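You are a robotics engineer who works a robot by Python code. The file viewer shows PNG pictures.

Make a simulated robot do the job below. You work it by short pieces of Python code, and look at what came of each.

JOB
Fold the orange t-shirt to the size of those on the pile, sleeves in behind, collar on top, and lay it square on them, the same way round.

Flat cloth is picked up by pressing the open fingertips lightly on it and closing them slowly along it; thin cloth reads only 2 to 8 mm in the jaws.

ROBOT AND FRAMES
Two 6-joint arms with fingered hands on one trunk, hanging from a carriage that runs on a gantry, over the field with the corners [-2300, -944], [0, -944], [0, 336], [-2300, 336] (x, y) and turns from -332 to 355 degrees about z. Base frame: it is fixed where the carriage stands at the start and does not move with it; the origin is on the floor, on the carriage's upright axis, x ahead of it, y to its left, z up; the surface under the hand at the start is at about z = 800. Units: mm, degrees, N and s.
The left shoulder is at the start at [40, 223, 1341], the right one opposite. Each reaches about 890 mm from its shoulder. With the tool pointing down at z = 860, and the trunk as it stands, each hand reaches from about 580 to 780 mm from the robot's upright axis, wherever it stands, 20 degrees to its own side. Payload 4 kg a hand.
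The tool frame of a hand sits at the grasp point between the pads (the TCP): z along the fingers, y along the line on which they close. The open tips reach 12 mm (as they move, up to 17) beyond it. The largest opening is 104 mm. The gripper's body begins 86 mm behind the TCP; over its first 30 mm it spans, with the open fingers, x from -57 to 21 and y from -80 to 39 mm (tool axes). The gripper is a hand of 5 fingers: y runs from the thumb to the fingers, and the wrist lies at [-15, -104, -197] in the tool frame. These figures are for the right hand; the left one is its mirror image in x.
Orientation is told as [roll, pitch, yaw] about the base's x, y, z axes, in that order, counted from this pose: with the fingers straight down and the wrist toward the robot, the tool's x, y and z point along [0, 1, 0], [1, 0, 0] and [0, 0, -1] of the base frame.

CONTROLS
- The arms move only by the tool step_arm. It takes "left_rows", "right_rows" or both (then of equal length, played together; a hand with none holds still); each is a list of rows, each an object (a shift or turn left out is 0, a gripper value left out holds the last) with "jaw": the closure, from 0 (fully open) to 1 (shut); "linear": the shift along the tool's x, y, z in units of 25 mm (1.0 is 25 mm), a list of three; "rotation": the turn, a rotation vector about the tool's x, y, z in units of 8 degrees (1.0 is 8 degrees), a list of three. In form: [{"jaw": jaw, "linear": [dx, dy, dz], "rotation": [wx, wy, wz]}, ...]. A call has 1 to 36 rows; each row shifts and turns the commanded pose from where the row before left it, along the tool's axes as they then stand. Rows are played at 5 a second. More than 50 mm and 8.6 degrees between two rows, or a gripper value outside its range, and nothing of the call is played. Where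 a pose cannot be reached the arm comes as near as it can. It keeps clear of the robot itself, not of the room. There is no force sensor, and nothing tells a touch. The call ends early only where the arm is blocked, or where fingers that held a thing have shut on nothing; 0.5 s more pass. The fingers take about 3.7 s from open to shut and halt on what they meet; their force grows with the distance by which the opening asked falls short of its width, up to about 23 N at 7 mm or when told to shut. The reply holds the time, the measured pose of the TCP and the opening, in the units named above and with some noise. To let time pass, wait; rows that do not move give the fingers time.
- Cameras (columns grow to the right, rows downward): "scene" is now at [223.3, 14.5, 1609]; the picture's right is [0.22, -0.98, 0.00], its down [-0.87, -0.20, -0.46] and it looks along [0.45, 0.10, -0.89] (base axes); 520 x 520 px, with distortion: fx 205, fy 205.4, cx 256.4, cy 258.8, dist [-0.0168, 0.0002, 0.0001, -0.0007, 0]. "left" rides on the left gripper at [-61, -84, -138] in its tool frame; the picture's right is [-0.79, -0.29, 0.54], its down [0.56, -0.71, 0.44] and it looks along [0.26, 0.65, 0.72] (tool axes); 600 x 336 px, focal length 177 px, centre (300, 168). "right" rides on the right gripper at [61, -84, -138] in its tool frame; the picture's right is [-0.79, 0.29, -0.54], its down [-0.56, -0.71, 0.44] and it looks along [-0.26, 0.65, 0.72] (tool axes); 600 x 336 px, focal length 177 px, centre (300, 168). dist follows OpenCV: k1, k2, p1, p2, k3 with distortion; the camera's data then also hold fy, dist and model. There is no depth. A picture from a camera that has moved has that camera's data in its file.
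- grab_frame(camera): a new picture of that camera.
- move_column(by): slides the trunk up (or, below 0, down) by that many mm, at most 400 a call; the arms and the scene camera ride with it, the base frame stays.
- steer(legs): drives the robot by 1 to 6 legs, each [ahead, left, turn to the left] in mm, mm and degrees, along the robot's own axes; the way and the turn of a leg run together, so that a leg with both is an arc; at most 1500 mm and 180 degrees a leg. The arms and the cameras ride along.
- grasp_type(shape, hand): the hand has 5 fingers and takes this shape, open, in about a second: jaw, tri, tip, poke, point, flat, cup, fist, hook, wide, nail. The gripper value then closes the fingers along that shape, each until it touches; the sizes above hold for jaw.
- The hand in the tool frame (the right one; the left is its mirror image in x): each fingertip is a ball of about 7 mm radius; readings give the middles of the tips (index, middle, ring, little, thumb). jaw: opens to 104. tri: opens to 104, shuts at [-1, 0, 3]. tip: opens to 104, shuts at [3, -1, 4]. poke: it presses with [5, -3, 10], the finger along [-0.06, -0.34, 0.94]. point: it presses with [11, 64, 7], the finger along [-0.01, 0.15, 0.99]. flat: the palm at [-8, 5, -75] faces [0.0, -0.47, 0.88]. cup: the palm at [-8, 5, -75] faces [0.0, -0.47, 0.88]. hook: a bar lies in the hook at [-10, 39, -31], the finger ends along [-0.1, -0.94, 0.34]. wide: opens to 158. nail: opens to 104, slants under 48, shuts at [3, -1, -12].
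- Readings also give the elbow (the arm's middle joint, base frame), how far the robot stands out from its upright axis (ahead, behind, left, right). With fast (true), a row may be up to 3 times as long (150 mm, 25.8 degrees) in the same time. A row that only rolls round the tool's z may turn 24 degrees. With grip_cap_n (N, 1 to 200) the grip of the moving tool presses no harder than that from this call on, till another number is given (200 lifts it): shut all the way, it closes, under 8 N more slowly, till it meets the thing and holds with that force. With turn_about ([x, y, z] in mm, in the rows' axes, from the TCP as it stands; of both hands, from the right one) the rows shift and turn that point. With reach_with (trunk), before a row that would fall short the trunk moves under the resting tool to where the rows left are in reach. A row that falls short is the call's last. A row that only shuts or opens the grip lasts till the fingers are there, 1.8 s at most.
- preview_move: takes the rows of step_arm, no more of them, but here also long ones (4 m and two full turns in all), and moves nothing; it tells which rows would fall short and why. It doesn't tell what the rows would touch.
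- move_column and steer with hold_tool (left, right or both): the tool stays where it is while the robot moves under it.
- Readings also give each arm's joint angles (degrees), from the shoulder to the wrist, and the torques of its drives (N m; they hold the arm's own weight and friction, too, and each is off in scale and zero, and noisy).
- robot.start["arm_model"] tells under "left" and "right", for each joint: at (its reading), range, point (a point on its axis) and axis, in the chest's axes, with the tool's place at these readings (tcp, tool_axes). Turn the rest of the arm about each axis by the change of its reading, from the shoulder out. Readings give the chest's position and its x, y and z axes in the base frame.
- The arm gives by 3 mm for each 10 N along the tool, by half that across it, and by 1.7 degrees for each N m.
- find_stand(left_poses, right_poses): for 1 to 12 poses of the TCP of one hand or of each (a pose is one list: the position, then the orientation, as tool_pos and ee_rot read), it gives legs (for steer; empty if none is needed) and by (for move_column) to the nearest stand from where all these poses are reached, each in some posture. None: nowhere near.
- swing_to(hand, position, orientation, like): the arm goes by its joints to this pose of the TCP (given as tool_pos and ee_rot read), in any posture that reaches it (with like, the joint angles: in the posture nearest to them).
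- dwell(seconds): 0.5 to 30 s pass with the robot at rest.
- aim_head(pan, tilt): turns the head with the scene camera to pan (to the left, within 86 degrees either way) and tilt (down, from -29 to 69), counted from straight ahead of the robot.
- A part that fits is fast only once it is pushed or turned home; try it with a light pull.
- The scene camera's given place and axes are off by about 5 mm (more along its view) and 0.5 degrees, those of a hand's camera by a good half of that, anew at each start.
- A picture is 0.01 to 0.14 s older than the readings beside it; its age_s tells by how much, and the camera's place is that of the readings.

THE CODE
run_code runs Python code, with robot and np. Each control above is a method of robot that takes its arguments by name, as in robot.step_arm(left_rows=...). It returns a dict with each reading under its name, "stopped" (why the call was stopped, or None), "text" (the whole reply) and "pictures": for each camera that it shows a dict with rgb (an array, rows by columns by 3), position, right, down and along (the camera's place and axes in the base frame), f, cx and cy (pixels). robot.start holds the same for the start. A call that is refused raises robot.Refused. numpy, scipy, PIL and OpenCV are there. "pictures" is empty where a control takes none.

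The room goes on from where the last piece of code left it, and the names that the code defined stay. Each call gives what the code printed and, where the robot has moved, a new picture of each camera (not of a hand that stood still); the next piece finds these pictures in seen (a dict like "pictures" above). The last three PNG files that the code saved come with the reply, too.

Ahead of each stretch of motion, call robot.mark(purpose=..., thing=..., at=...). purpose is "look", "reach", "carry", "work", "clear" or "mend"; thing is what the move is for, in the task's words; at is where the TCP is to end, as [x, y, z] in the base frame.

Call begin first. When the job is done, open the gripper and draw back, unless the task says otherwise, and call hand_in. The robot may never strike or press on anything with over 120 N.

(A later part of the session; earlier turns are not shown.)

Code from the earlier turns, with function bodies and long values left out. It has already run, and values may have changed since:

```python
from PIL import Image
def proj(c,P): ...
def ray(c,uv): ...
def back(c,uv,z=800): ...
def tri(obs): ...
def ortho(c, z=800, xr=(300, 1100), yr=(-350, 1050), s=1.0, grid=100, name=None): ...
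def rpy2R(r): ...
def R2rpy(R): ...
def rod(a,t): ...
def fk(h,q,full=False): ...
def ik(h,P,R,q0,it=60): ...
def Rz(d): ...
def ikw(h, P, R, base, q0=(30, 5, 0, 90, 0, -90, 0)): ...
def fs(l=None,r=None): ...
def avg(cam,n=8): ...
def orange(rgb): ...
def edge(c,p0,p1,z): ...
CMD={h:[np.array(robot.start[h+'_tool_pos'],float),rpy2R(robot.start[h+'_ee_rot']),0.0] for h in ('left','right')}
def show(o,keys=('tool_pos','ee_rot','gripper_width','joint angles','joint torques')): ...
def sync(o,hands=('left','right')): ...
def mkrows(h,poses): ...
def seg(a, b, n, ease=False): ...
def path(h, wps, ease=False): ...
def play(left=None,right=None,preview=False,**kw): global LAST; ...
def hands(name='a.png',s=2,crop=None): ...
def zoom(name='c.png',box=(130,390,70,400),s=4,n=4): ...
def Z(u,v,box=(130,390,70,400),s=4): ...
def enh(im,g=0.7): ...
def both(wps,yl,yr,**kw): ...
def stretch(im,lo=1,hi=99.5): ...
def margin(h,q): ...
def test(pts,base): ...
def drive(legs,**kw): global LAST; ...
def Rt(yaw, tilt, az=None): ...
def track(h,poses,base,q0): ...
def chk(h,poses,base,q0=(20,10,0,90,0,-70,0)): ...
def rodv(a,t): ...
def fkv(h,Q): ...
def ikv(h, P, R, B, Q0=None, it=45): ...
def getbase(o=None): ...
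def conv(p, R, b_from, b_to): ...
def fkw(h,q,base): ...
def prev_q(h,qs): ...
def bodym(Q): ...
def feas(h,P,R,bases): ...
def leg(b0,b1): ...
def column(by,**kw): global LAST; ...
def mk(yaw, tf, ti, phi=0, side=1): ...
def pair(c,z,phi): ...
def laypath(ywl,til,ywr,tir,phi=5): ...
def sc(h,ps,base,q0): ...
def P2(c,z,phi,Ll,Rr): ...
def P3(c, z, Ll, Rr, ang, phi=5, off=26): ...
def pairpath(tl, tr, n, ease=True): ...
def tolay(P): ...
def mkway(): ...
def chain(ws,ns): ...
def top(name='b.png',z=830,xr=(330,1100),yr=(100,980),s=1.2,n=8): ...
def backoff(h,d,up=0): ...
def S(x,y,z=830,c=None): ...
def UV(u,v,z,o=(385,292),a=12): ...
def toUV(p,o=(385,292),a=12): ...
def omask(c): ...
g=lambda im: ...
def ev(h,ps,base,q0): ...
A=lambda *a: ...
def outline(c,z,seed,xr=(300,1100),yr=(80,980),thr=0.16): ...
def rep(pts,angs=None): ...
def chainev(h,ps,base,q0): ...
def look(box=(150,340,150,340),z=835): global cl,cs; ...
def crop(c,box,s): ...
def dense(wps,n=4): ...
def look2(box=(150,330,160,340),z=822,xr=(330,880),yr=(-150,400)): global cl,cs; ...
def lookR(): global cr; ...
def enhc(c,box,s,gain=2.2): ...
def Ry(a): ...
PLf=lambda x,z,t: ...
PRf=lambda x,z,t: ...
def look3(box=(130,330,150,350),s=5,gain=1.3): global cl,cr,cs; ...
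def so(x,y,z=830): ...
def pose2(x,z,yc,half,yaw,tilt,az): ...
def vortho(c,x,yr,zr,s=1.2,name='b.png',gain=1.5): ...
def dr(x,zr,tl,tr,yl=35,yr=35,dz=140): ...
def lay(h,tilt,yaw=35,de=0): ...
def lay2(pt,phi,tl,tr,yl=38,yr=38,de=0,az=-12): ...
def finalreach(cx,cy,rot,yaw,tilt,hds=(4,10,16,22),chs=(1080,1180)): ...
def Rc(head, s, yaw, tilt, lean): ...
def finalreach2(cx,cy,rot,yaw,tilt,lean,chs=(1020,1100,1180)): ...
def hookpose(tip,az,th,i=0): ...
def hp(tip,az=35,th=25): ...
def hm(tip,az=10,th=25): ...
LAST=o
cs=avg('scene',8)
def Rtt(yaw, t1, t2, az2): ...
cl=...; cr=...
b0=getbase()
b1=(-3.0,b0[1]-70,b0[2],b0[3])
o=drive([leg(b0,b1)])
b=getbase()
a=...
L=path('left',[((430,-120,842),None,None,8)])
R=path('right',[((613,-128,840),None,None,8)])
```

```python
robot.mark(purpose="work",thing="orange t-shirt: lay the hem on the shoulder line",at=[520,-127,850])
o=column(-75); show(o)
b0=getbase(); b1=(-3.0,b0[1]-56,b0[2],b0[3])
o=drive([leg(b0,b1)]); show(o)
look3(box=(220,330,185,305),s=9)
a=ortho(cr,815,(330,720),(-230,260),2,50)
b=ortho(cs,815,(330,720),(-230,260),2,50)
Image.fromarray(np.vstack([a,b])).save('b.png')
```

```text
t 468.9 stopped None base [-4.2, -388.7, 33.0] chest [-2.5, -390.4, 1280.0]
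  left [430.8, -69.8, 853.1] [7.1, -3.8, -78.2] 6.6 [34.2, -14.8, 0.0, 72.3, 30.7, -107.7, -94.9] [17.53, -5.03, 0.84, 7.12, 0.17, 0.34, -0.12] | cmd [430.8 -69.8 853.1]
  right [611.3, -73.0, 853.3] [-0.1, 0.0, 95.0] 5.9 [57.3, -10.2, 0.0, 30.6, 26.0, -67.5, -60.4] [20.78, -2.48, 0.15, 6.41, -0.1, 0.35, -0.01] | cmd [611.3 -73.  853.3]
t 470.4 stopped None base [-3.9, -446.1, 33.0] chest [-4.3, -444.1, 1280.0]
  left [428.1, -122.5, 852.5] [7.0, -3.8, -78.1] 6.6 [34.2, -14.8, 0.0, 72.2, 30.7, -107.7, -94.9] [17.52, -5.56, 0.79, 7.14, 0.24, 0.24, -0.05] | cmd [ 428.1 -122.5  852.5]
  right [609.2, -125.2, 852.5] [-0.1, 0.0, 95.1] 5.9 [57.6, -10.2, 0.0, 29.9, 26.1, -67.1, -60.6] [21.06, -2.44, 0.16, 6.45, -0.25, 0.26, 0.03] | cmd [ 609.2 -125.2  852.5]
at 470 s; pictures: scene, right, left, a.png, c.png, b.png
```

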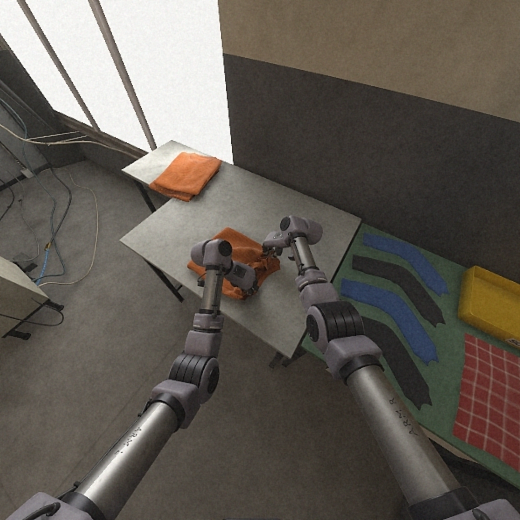

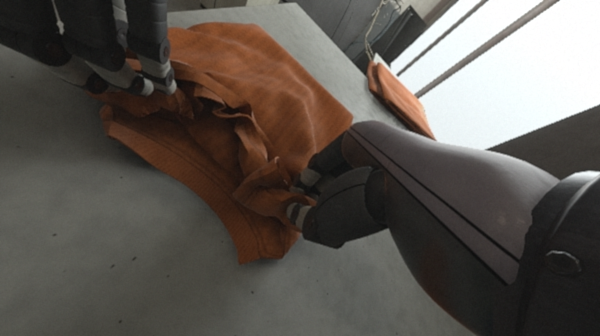

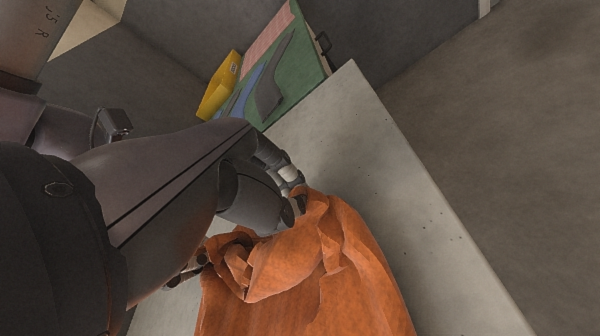

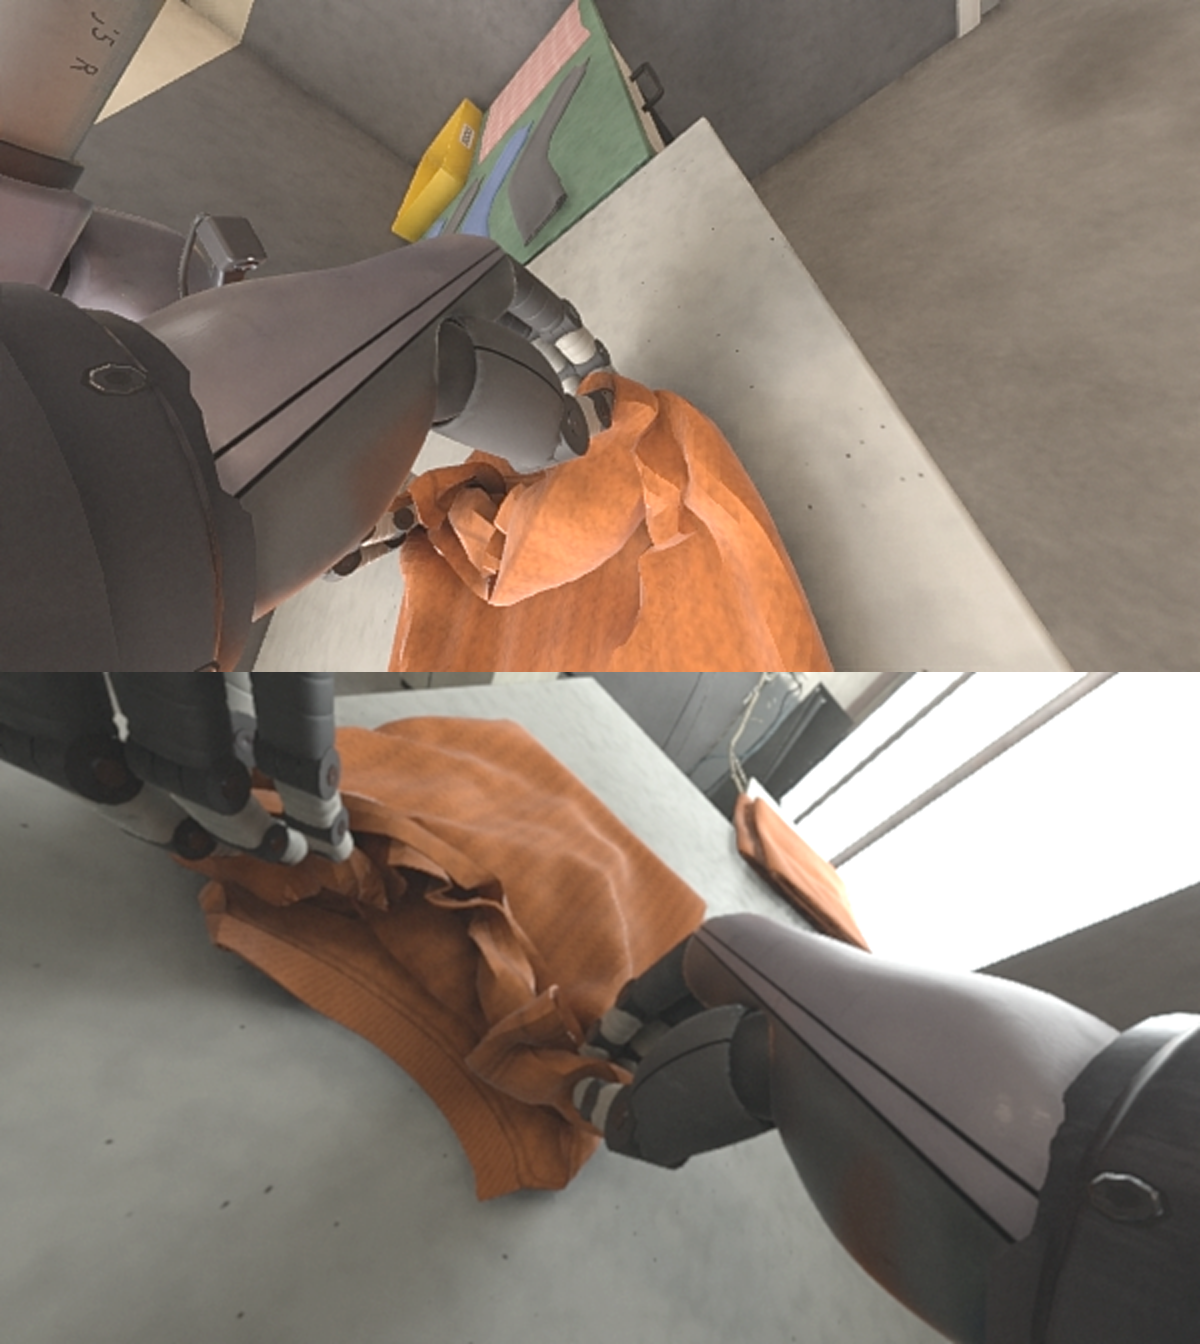

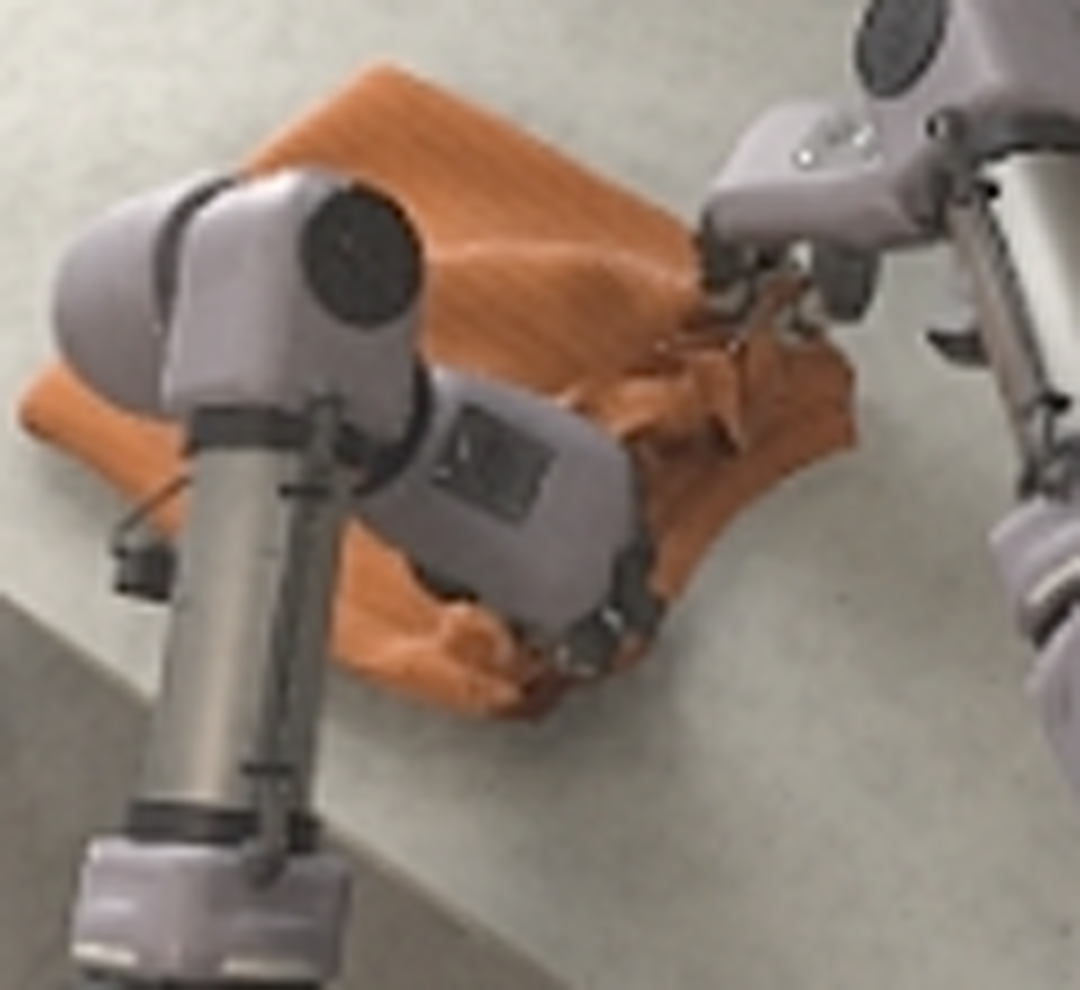

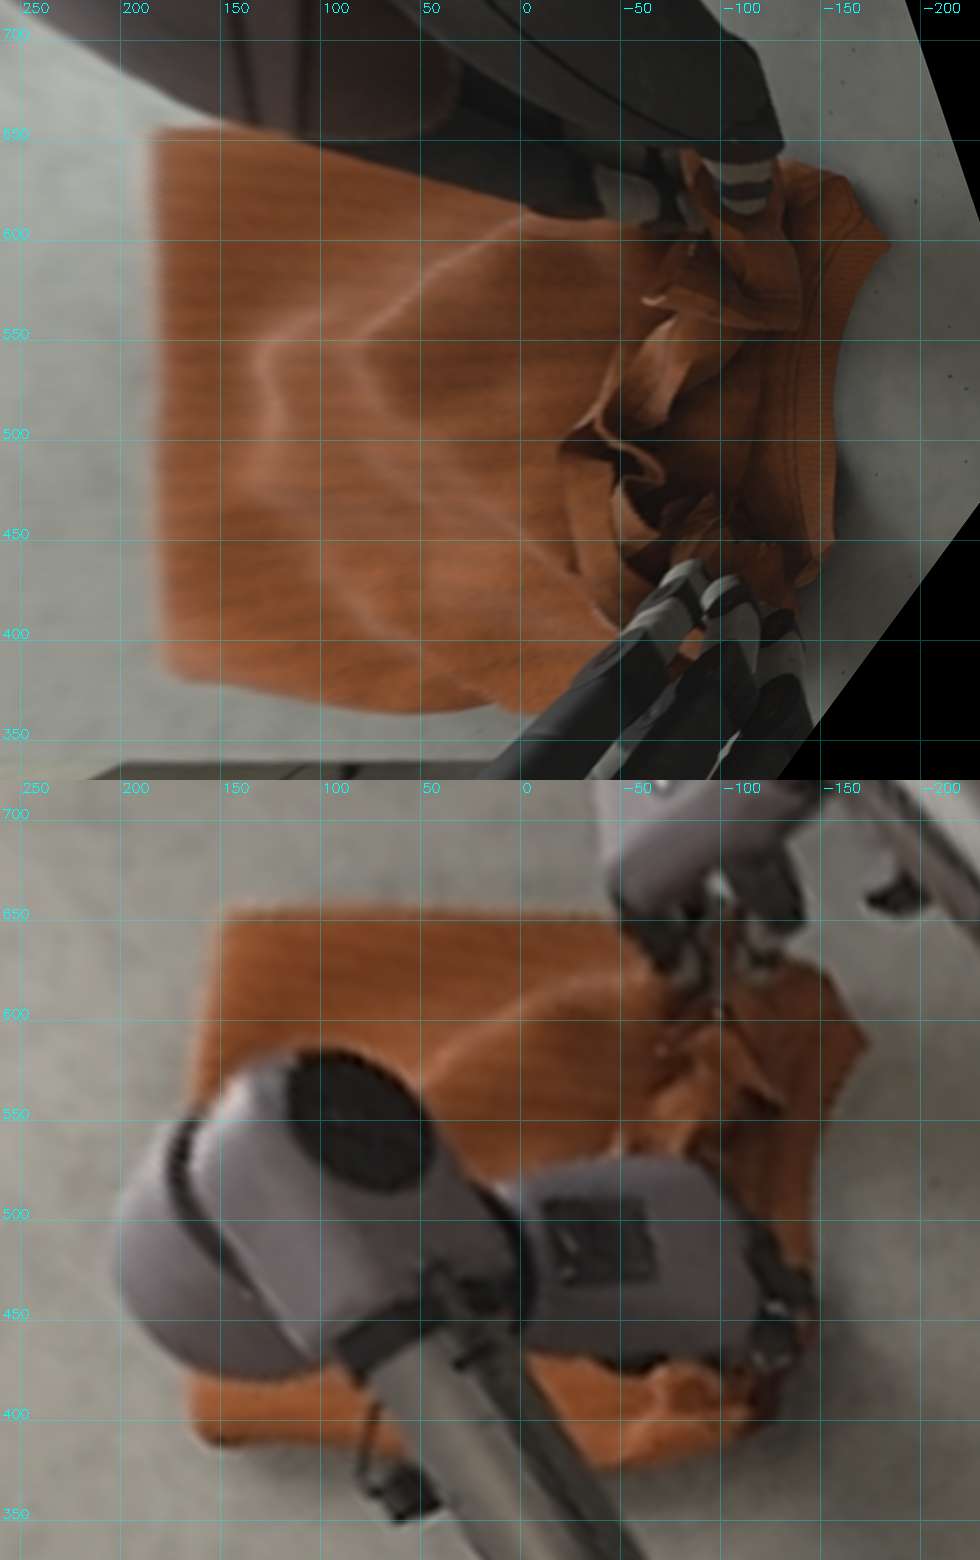

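```python
robot.mark(purpose="clear",thing="orange t-shirt: set the hem corners down and let go",at=[520,-120,930])
L=path('left',[((420,-121,840),None,None,4),(None,None,0.70,4),((420,-112,870),None,None,3),((410,-85,935),None,None,4)])
R=path('right',[((623,-131,838),None,None,4),(None,None,0.70,4),((623,-131,868),None,None,3),((640,-135,935),None,None,4)])
t=play(L,R,preview=True); print(t)
if 'fall short' not in t:
    o=play(L,R); show(o)
    look3(box=(220,330,185,305),s=9)
    a=ortho(cr,815,(330,720),(-230,260),2,50)
    b=ortho(cs,815,(330,720),(-230,260),2,50)
    Image.fromarray(np.vstack([a,b])).save('b.png')
```

```text
left hand would fall short: row 14, 15 (row 14: joint 5 at its end (1 is at the shoulder); short by 19.0 mm and 0.0 degrees; another posture of the arm reaches the last pose; with reach_with the robot looks for a place from which the rows are in reach)
right hand would fall short: row 4 (row 4: the arm is stretched; short by 7.0 mm and 0.0 degrees; another posture of the arm reaches the last pose; with reach_with the robot looks for a place from which the rows are in reach)
left fingertips at the last pose, as now bent (base frame): [[407.0, -99.0, 931.0], [422.0, -96.0, 933.0], [436.0, -86.0, 938.0], [453.0, -84.0, 953.0], [409.0, -87.0, 936.0]]
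right fingertips at the last pose, as now bent (base frame): [[632.0, -124.0, 931.0], [649.0, -123.0, 931.0], [665.0, -128.0, 934.0], [684.0, -125.0, 947.0], [639.0, -139.0, 935.0]]
at 470 s; pictures: scene
```

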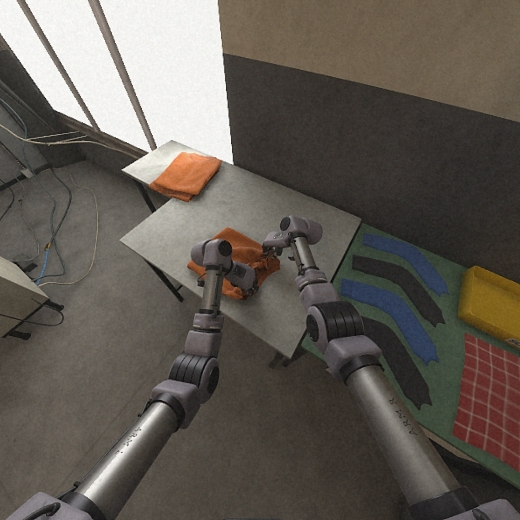

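```python
b=getbase()
RL=CMD['left'][1]
L=path('left',[((420,-121,840),None,None,4),(None,None,0.70,4),((420,-116,872),None,None,3),((410,-85,930),Rtt(-70,4,20,20),None,4)])
R=path('right',[((623,-131,838),Rt(95,8),None,4),(None,None,0.70,4),((623,-133,868),None,None,3),((640,-150,930),Rt(90,12),None,4)])
t=play(L,R,preview=True); print(t)
if 'fall short' not in t:
    o=play(L,R); show(o)
    look3(box=(220,330,185,305),s=9)
    a=ortho(cr,815,(330,720),(-230,260),2,50)
    b=ortho(cs,815,(330,720),(-230,260),2,50)
    Image.fromarray(np.vstack([a,b])).save('b.png')
```

```text
every row is in reach
left fingertips at the last pose, as now bent (base frame): [[409.0, -99.0, 925.0], [423.0, -94.0, 930.0], [434.0, -83.0, 939.0], [447.0, -80.0, 957.0], [409.0, -87.0, 931.0]]
right fingertips at the last pose, as now bent (base frame): [[633.0, -137.0, 929.0], [650.0, -138.0, 928.0], [666.0, -145.0, 930.0], [685.0, -146.0, 943.0], [639.0, -154.0, 929.0]]
t 475.2 stopped None base [-3.9, -446.3, 33.0] chest [-4.4, -444.6, 1280.0]
  left [410.0, -85.5, 930.5] [20.3, -3.6, -71.3] 30.0 [27.9, -11.0, 0.0, 98.0, 36.1, -110.1, -88.6] [15.82, -4.72, 0.65, 6.48, 0.22, 0.67, -0.01] | cmd [410. -85. 930.]
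  right [639.9, -151.9, 930.2] [0.0, -11.8, 89.9] 29.7 [48.6, -4.3, 0.0, 58.7, 36.0, -77.4, -53.0] [20.28, -1.99, 0.23, 6.87, 0.0, 0.49, 0.05] | cmd [ 640. -150.  930.]
at 475 s; pictures: scene, right, left, a.png, c.png, b.png
```

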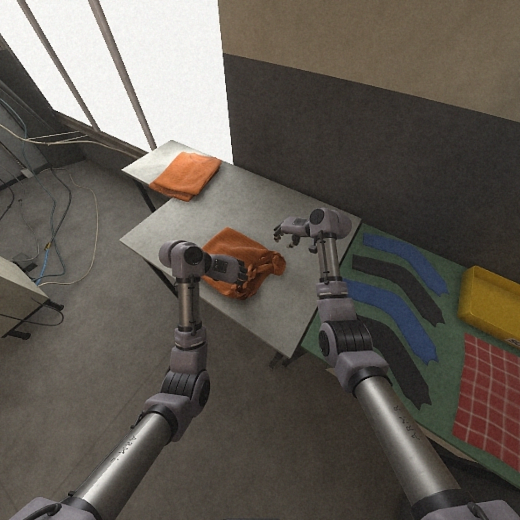

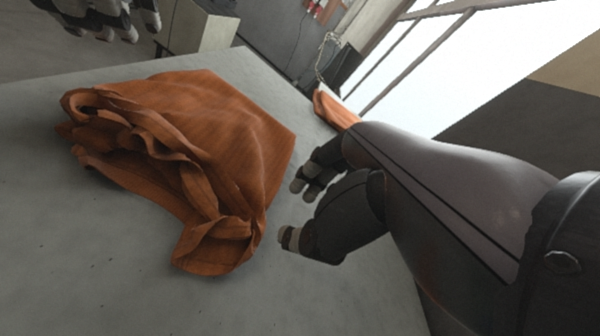

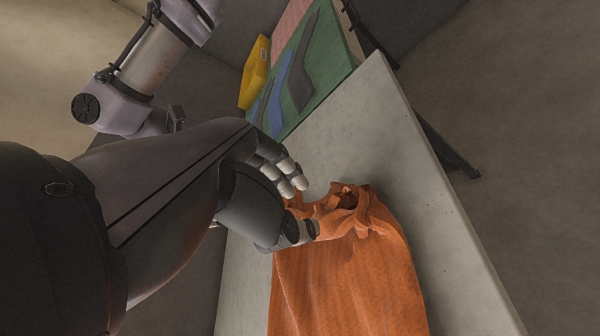

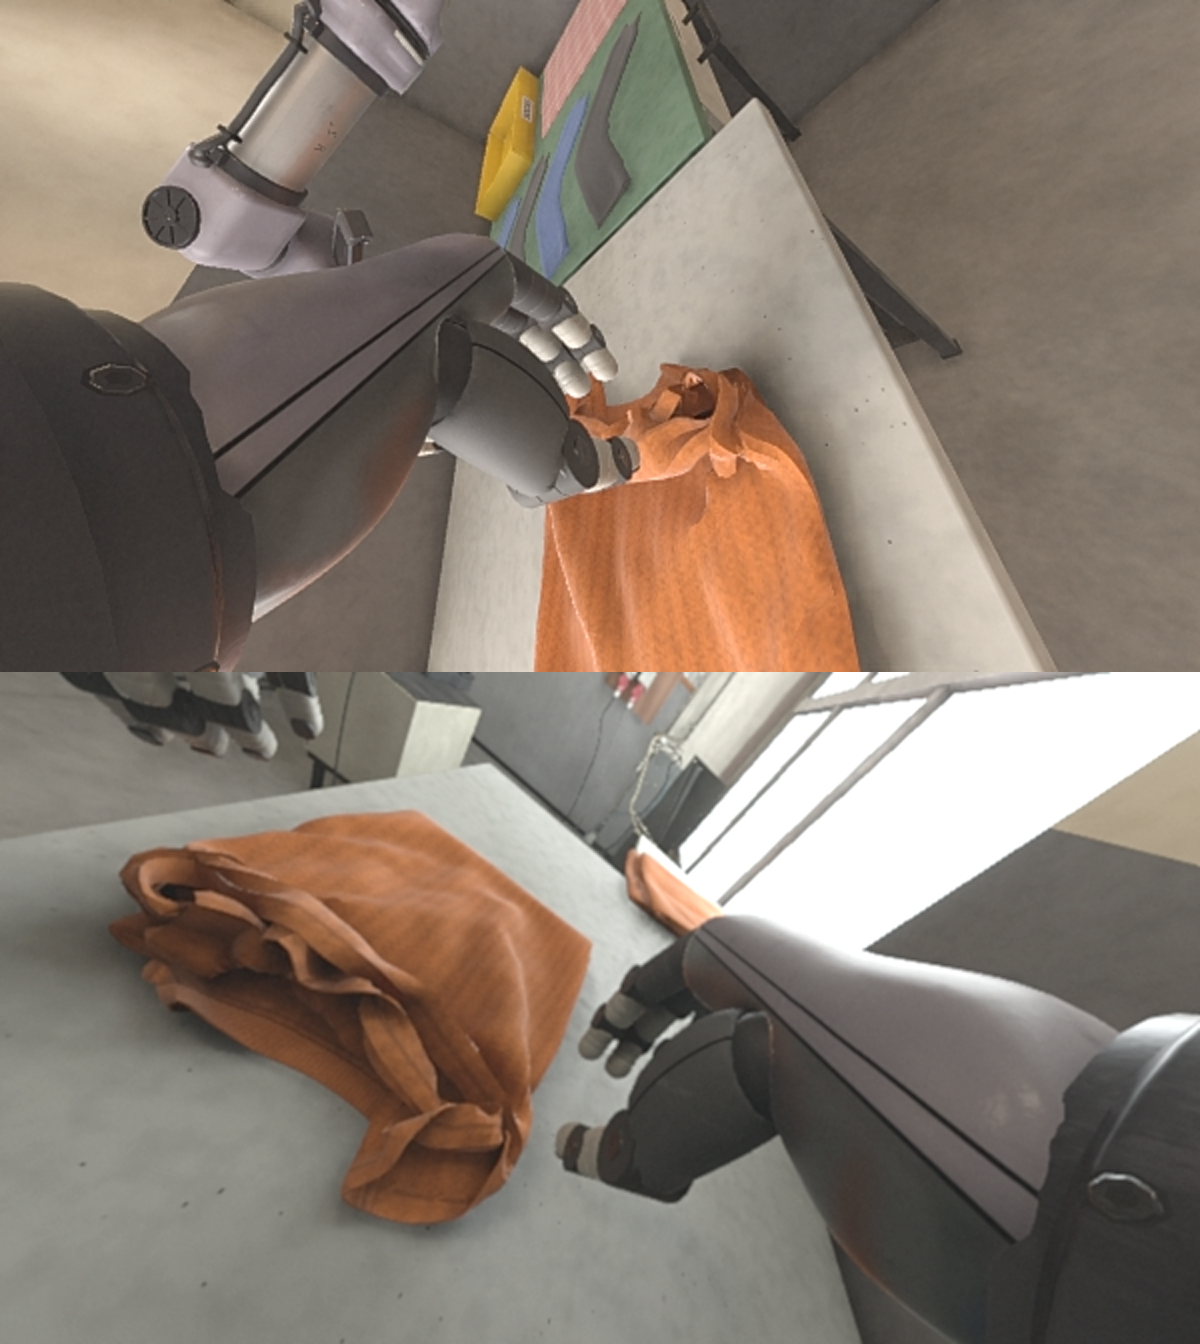

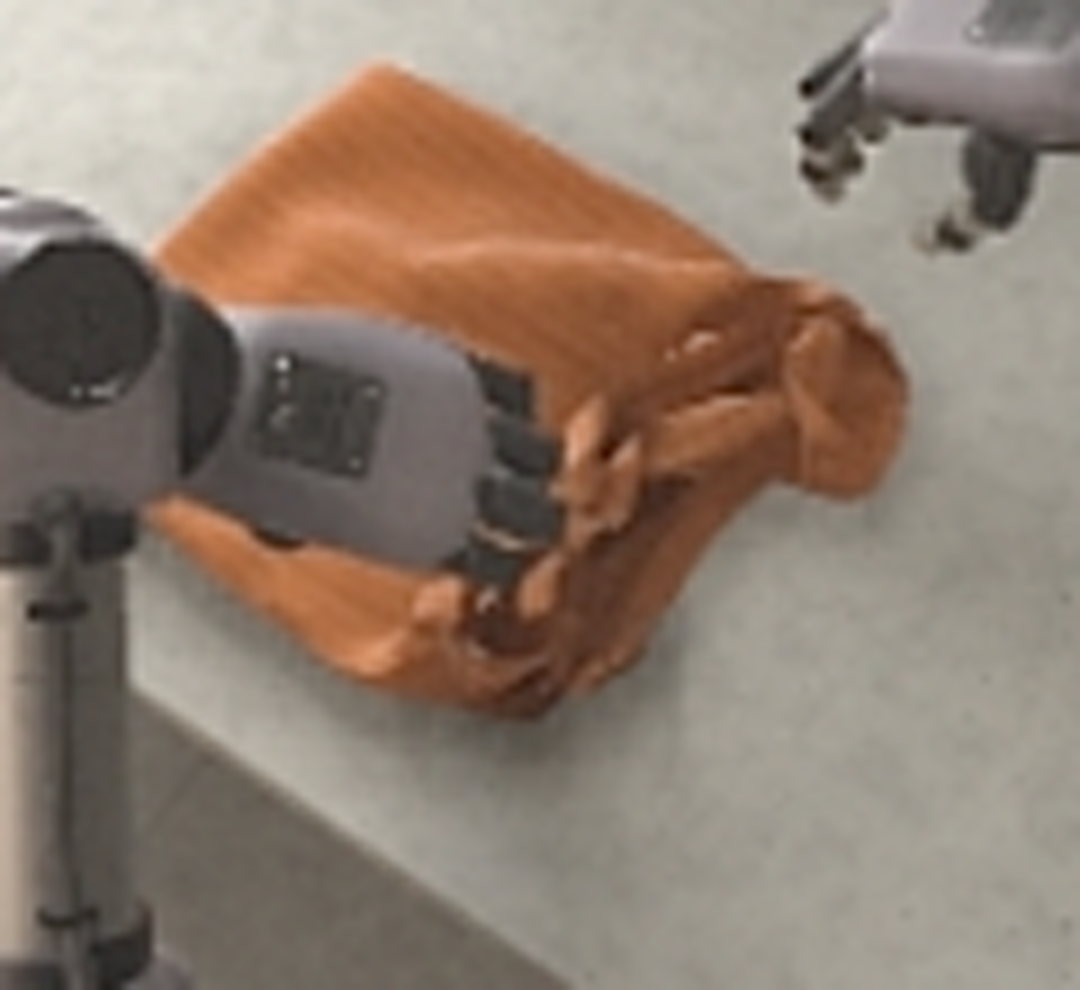

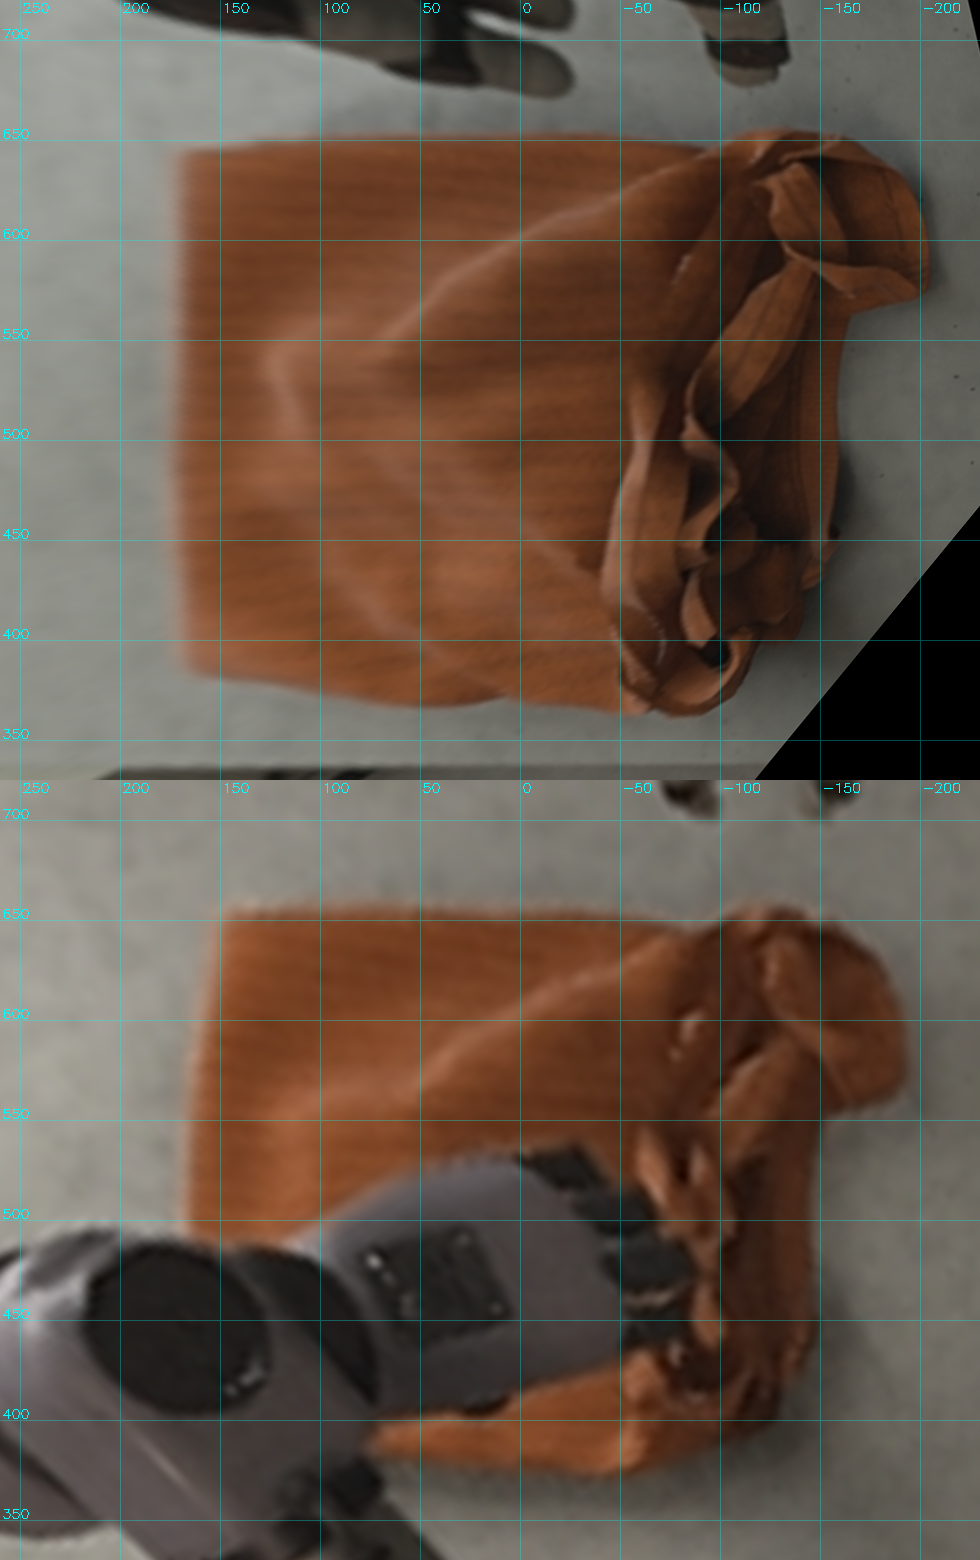

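```python
def rotpose(p,R,c0,c1,ang,f):
    c=A(*c0,0)*(1-f)+A(*c1,0)*f
    return c+Rz(ang*f)@(np.array(p,float)-A(*c0,0)),Rz(ang*f)@R
def rot_ps(pl,Rl,pr,Rr,c1,n=7):
    fs=np.linspace(0,1,n)
    return [rotpose(pl,Rl,(515,0),c1,-90,f) for f in fs],[rotpose(pr,Rr,(515,0),c1,-90,f) for f in fs]
res=[]
qL=[30,5,0,70,0,-90,0];qR=[30,5,0,70,0,-90,0]
qL=LAST['left_joint angles'];qR=LAST['right_joint angles']
for bx in (-60,-130,-200):
  for by in (-40,30,100):
    for hd in (-20,-10,0):
      for cz in (1280,1340):
        b=(bx,by,hd,cz)
        l,r=rot_ps(A(455,95,820),Rt(0,0),A(585,-70,820),Rt(90,0),(440,0),5)
        ml=ev('left',l,b,[35,5,0,60,0,-90,-40])[0]; mr=ev('right',r,b,[35,5,0,60,0,-90,-40])[0]
        res.append((min(ml.min(),mr.min()),b,np.round(ml),np.round(mr)))
res.sort(key=lambda t:-t[0])
for r in res[:8]: print(r)
```

```text
(np.float64(-70.7161187118119), (-60, 100, -10, 1340), array([-71., -10.,  -3.,   3.,   8.]), array([-69.,  13.,   3.,  -6., -58.]))
(np.float64(-77.59656972517604), (-130, 30, 0, 1280), array([-53.,  -7.,   3.,  10., -37.]), array([-71.,  17.,   6.,  -6., -78.]))
(np.float64(-87.38679171866602), (-60, 30, 0, 1340), array([-74., -10.,  -3.,   4.,   9.]), array([-37.,  11.,   2.,  -8., -87.]))
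(np.float64(-91.39575582891842), (-130, 30, 0, 1340), array([-17.,  -5.,   5., -14., -58.]), array([-91., -20.,   7.,  -4., -38.]))
(np.float64(-97.5285274879947), (-130, 100, 0, 1340), array([-98., -16.,  -1., -26., -76.]), array([-90., -21.,  15.,   5.,  -6.]))
(np.float64(-105.16487247226385), (-130, 100, -10, 1280), array([-37.,  -6.,   3.,  11., -13.]), array([-105.,  -29.,    7.,   -5.,  -63.]))
(np.float64(-111.48822327208212), (-200, 100, 0, 1280), array([ -68.,   -3.,   -8.,  -62., -109.]), array([-111.,  -54.,   20.,    8.,   -4.]))
(np.float64(-114.71202038610625), (-60, 100, -10, 1280), array([-115.,  -16.,   -5.,    2.,    6.]), array([ -48.,   11.,    1.,   -9., -102.]))
at 475 s; pictures: none, as the robot has not moved
```

```python
def evm(h,ps,bases):
    # margins for every pose at every base
    P=[p for b in bases for p,r in ps];R=[r for b in bases for p,r in ps];B=[b for b in bases for _ in ps]
    q0=[35,5,0,60,20,-80,-40]
    Q,e,mg,pts=ikv(h,P,R,B,Q0=[q0]*len(P),it=70)
    m=np.where(e<1,np.minimum(mg,bodym(Q)),-e)
    return m.reshape(len(bases),len(ps)),Q.reshape(len(bases),len(ps),7)
bases=[(bx,by,hd,cz) for bx in (-5,-60,-120,-180) for by in (-350,-280,-200,-120,-40) for hd in (0,10,20,30,40) for cz in (1280,1330)]
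out=[]
for ly in (0,-30,-60):
  ml,_=evm('left',[(A(500,100,822),Rt(ly,0)),(A(500,150,822),Rt(ly,0))],bases)
  for ry,le in ((0,0),(0,12),(0,22),(25,12),(90,0),(90,15)):
    Rr=Rtt(ry,0,le,90)
    mr,_=evm('right',[(A(465,0,830),Rr),(A(465,-165,828),Rr),(A(505,-140,812),Rt(80,10))],bases)
    s=np.minimum(ml.min(1),mr.min(1))
    for i in np.argsort(-s)[:2]: out.append((round(s[i],1),ly,ry,le,bases[i],np.round(ml[i]),np.round(mr[i])))
out.sort(key=lambda t:-t[0])
for r in out[:30]: print(r)
```

```text
(np.float64(8.7), -60, 90, 15, (-120, -40, 10, 1330), array([ 9., 14.]), array([12., 27., 25.]))
(np.float64(6.2), -30, 90, 15, (-120, -120, 10, 1330), array([ 8., 14.]), array([ 6., 20., 17.]))
(np.float64(6.1), -60, 90, 0, (-120, -40, 10, 1330), array([ 9., 14.]), array([ 6., 22., 25.]))
(np.float64(5.9), -60, 90, 15, (-120, -40, 10, 1280), array([ 6., 11.]), array([11., 22., 25.]))
(np.float64(5.5), -30, 90, 15, (-120, -200, 20, 1280), array([10., 17.]), array([ 6., 20., 16.]))
(np.float64(5.1), -30, 90, 0, (-180, -40, 10, 1280), array([ 5., 10.]), array([13., 23., 17.]))
(np.float64(4.9), -60, 90, 0, (-120, -40, 10, 1280), array([ 6., 11.]), array([ 5., 16., 25.]))
(np.float64(4.0), 0, 90, 15, (-120, -200, 20, 1330), array([ 4., 10.]), array([ 7., 19., 17.]))
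(np.float64(3.8), 0, 90, 0, (-120, -200, 20, 1330), array([ 4., 10.]), array([ 4., 13., 17.]))
(np.float64(3.2), 0, 90, 15, (-120, -280, 20, 1280), array([12., 18.]), array([ 3., 11., 10.]))
(np.float64(1.9), 0, 90, 0, (-120, -280, 20, 1280), array([12., 18.]), array([ 2.,  7., 10.]))
(np.float64(1.9), -30, 90, 0, (-120, -200, 20, 1280), array([10., 17.]), array([ 2., 13., 16.]))
(np.float64(-1.7), -30, 25, 12, (-180, -40, 10, 1280), array([ 5., 10.]), array([-2., 17., 17.]))
(np.float64(-2.0), 0, 25, 12, (-180, -40, 10, 1280), array([-2.,  2.]), array([-2., 17., 17.]))
(np.float64(-3.1), 0, 25, 12, (-180, -120, 10, 1280), array([ 5., 10.]), array([-3.,  7., -2.]))
(np.float64(-3.1), -30, 25, 12, (-180, -120, 10, 1280), array([13., 18.]), array([-3.,  7., -2.]))
(np.float64(-4.1), -60, 25, 12, (-60, -40, 20, 1330), array([-4.,  1.]), array([-3., 27., 32.]))
(np.float64(-4.6), 0, 0, 22, (-180, -40, 10, 1280), array([-2.,  2.]), array([-5., 15., 17.]))
(np.float64(-4.6), -30, 0, 22, (-180, -40, 10, 1280), array([ 5., 10.]), array([-5., 15., 17.]))
(np.float64(-6.0), -60, 0, 22, (-60, -40, 20, 1330), array([-4.,  1.]), array([-6., 23., 32.]))
(np.float64(-7.1), 0, 0, 12, (-180, -40, 10, 1280), array([-2.,  2.]), array([-7., 10., 17.]))
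(np.float64(-7.1), -30, 0, 12, (-180, -40, 10, 1280), array([ 5., 10.]), array([-7., 10., 17.]))
(np.float64(-7.2), -60, 25, 12, (-120, -40, 10, 1330), array([ 9., 14.]), array([-7., 15., 25.]))
(np.float64(-9.1), 0, 0, 22, (-120, -120, 20, 1330), array([-5.,  1.]), array([-9., 12., 24.]))
(np.float64(-9.1), -30, 0, 22, (-120, -120, 20, 1330), array([ 4., -2.]), array([-9., 12., 24.]))
(np.float64(-9.7), -60, 0, 22, (-120, -40, 10, 1330), array([ 9., 14.]), array([-10.,  12.,  25.]))
(np.float64(-10.3), -60, 0, 12, (-60, -120, 30, 1280), array([ -9., -10.]), array([-7., 14., 38.]))
(np.float64(-10.3), -60, 0, 12, (-60, -40, 20, 1330), array([-4.,  1.]), array([-10.,  17.,  32.]))
(np.float64(-11.4), 0, 0, 12, (-120, -120, 20, 1330), array([-5.,  1.]), array([-11.,   7.,  24.]))
(np.float64(-11.4), -30, 0, 12, (-120, -120, 20, 1330), array([ 4., -2.]), array([-11.,   7.,  24.]))
at 475 s; pictures: none, as the robot has not moved
```

```python
robot.mark(purpose="reach",thing="orange t-shirt: pin the fold end, smooth the hem",at=[500,100,900])
b0=getbase(); b1=(-120,-150,13,b0[3])
o=drive([leg(b0,b1)]); show(o)
b=getbase()
L=path('left',[((495,105,915),Rt(-30,0),0.25,9)])
R=path('right',[((470,-45,925),Rt(90,15),0.8,9)])
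t=play(L,R,preview=True); print(t)
if 'fall short' not in t:
    o=play(L,R); show(o)
look3(box=(200,340,190,320),s=8)
a=ortho(cr,820,(330,720),(-230,260),2,50)
b=ortho(cl,820,(330,720),(-230,260),2,50)
Image.fromarray(np.vstack([a,b])).save('b.png')
```

```text
t 477.6 stopped None base [-121.1, -147.0, 12.6] chest [-119.5, -149.8, 1280.0]
  left [392.3, 45.7, 930.0] [20.3, -3.6, -91.3] 30.0 [27.8, -11.0, 0.0, 98.0, 36.1, -110.1, -88.6] [16.14, -4.16, 0.74, 7.07, 0.3, 0.68, -0.07] | cmd [392.3  45.7 930. ]
  right [586.2, -94.6, 929.7] [0.0, -11.8, 69.8] 29.7 [48.7, -4.3, 0.0, 58.4, 36.0, -77.2, -53.0] [19.82, -1.66, 0.16, 6.98, -0.05, 0.49, 0.05] | cmd [586.2 -94.6 929.7]
every row is in reach
left fingertips at the last pose, as now bent (base frame): [[510.0, 87.0, 911.0], [519.0, 101.0, 911.0], [528.0, 117.0, 915.0], [539.0, 134.0, 927.0], [475.0, 116.0, 912.0]]
right fingertips at the last pose, as now bent (base frame): [[462.0, -23.0, 927.0], [480.0, -23.0, 927.0], [498.0, -23.0, 930.0], [518.0, -25.0, 943.0], [470.0, -67.0, 916.0]]
t 480.8 stopped None base [-121.2, -146.7, 12.6] chest [-119.6, -149.7, 1280.0]
  left [494.2, 104.1, 915.2] [0.0, -0.1, -30.3] 78.9 [40.1, -10.8, 0.0, 72.8, 13.9, -83.5, -36.3] [19.02, -4.49, 0.7, 8.24, -0.25, 0.82, -0.06] | cmd [495. 105. 915.]
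  right [470.3, -45.2, 924.7] [0.0, -15.0, 90.0] 22.8 [36.5, -10.8, 0.0, 78.6, 40.1, -94.3, -61.1] [17.03, -3.74, 0.28, 6.56, 0.26, 0.37, 0.03] | cmd [470. -45. 925.]
at 481 s; pictures: scene, right, left, a.png, c.png, b.png
```

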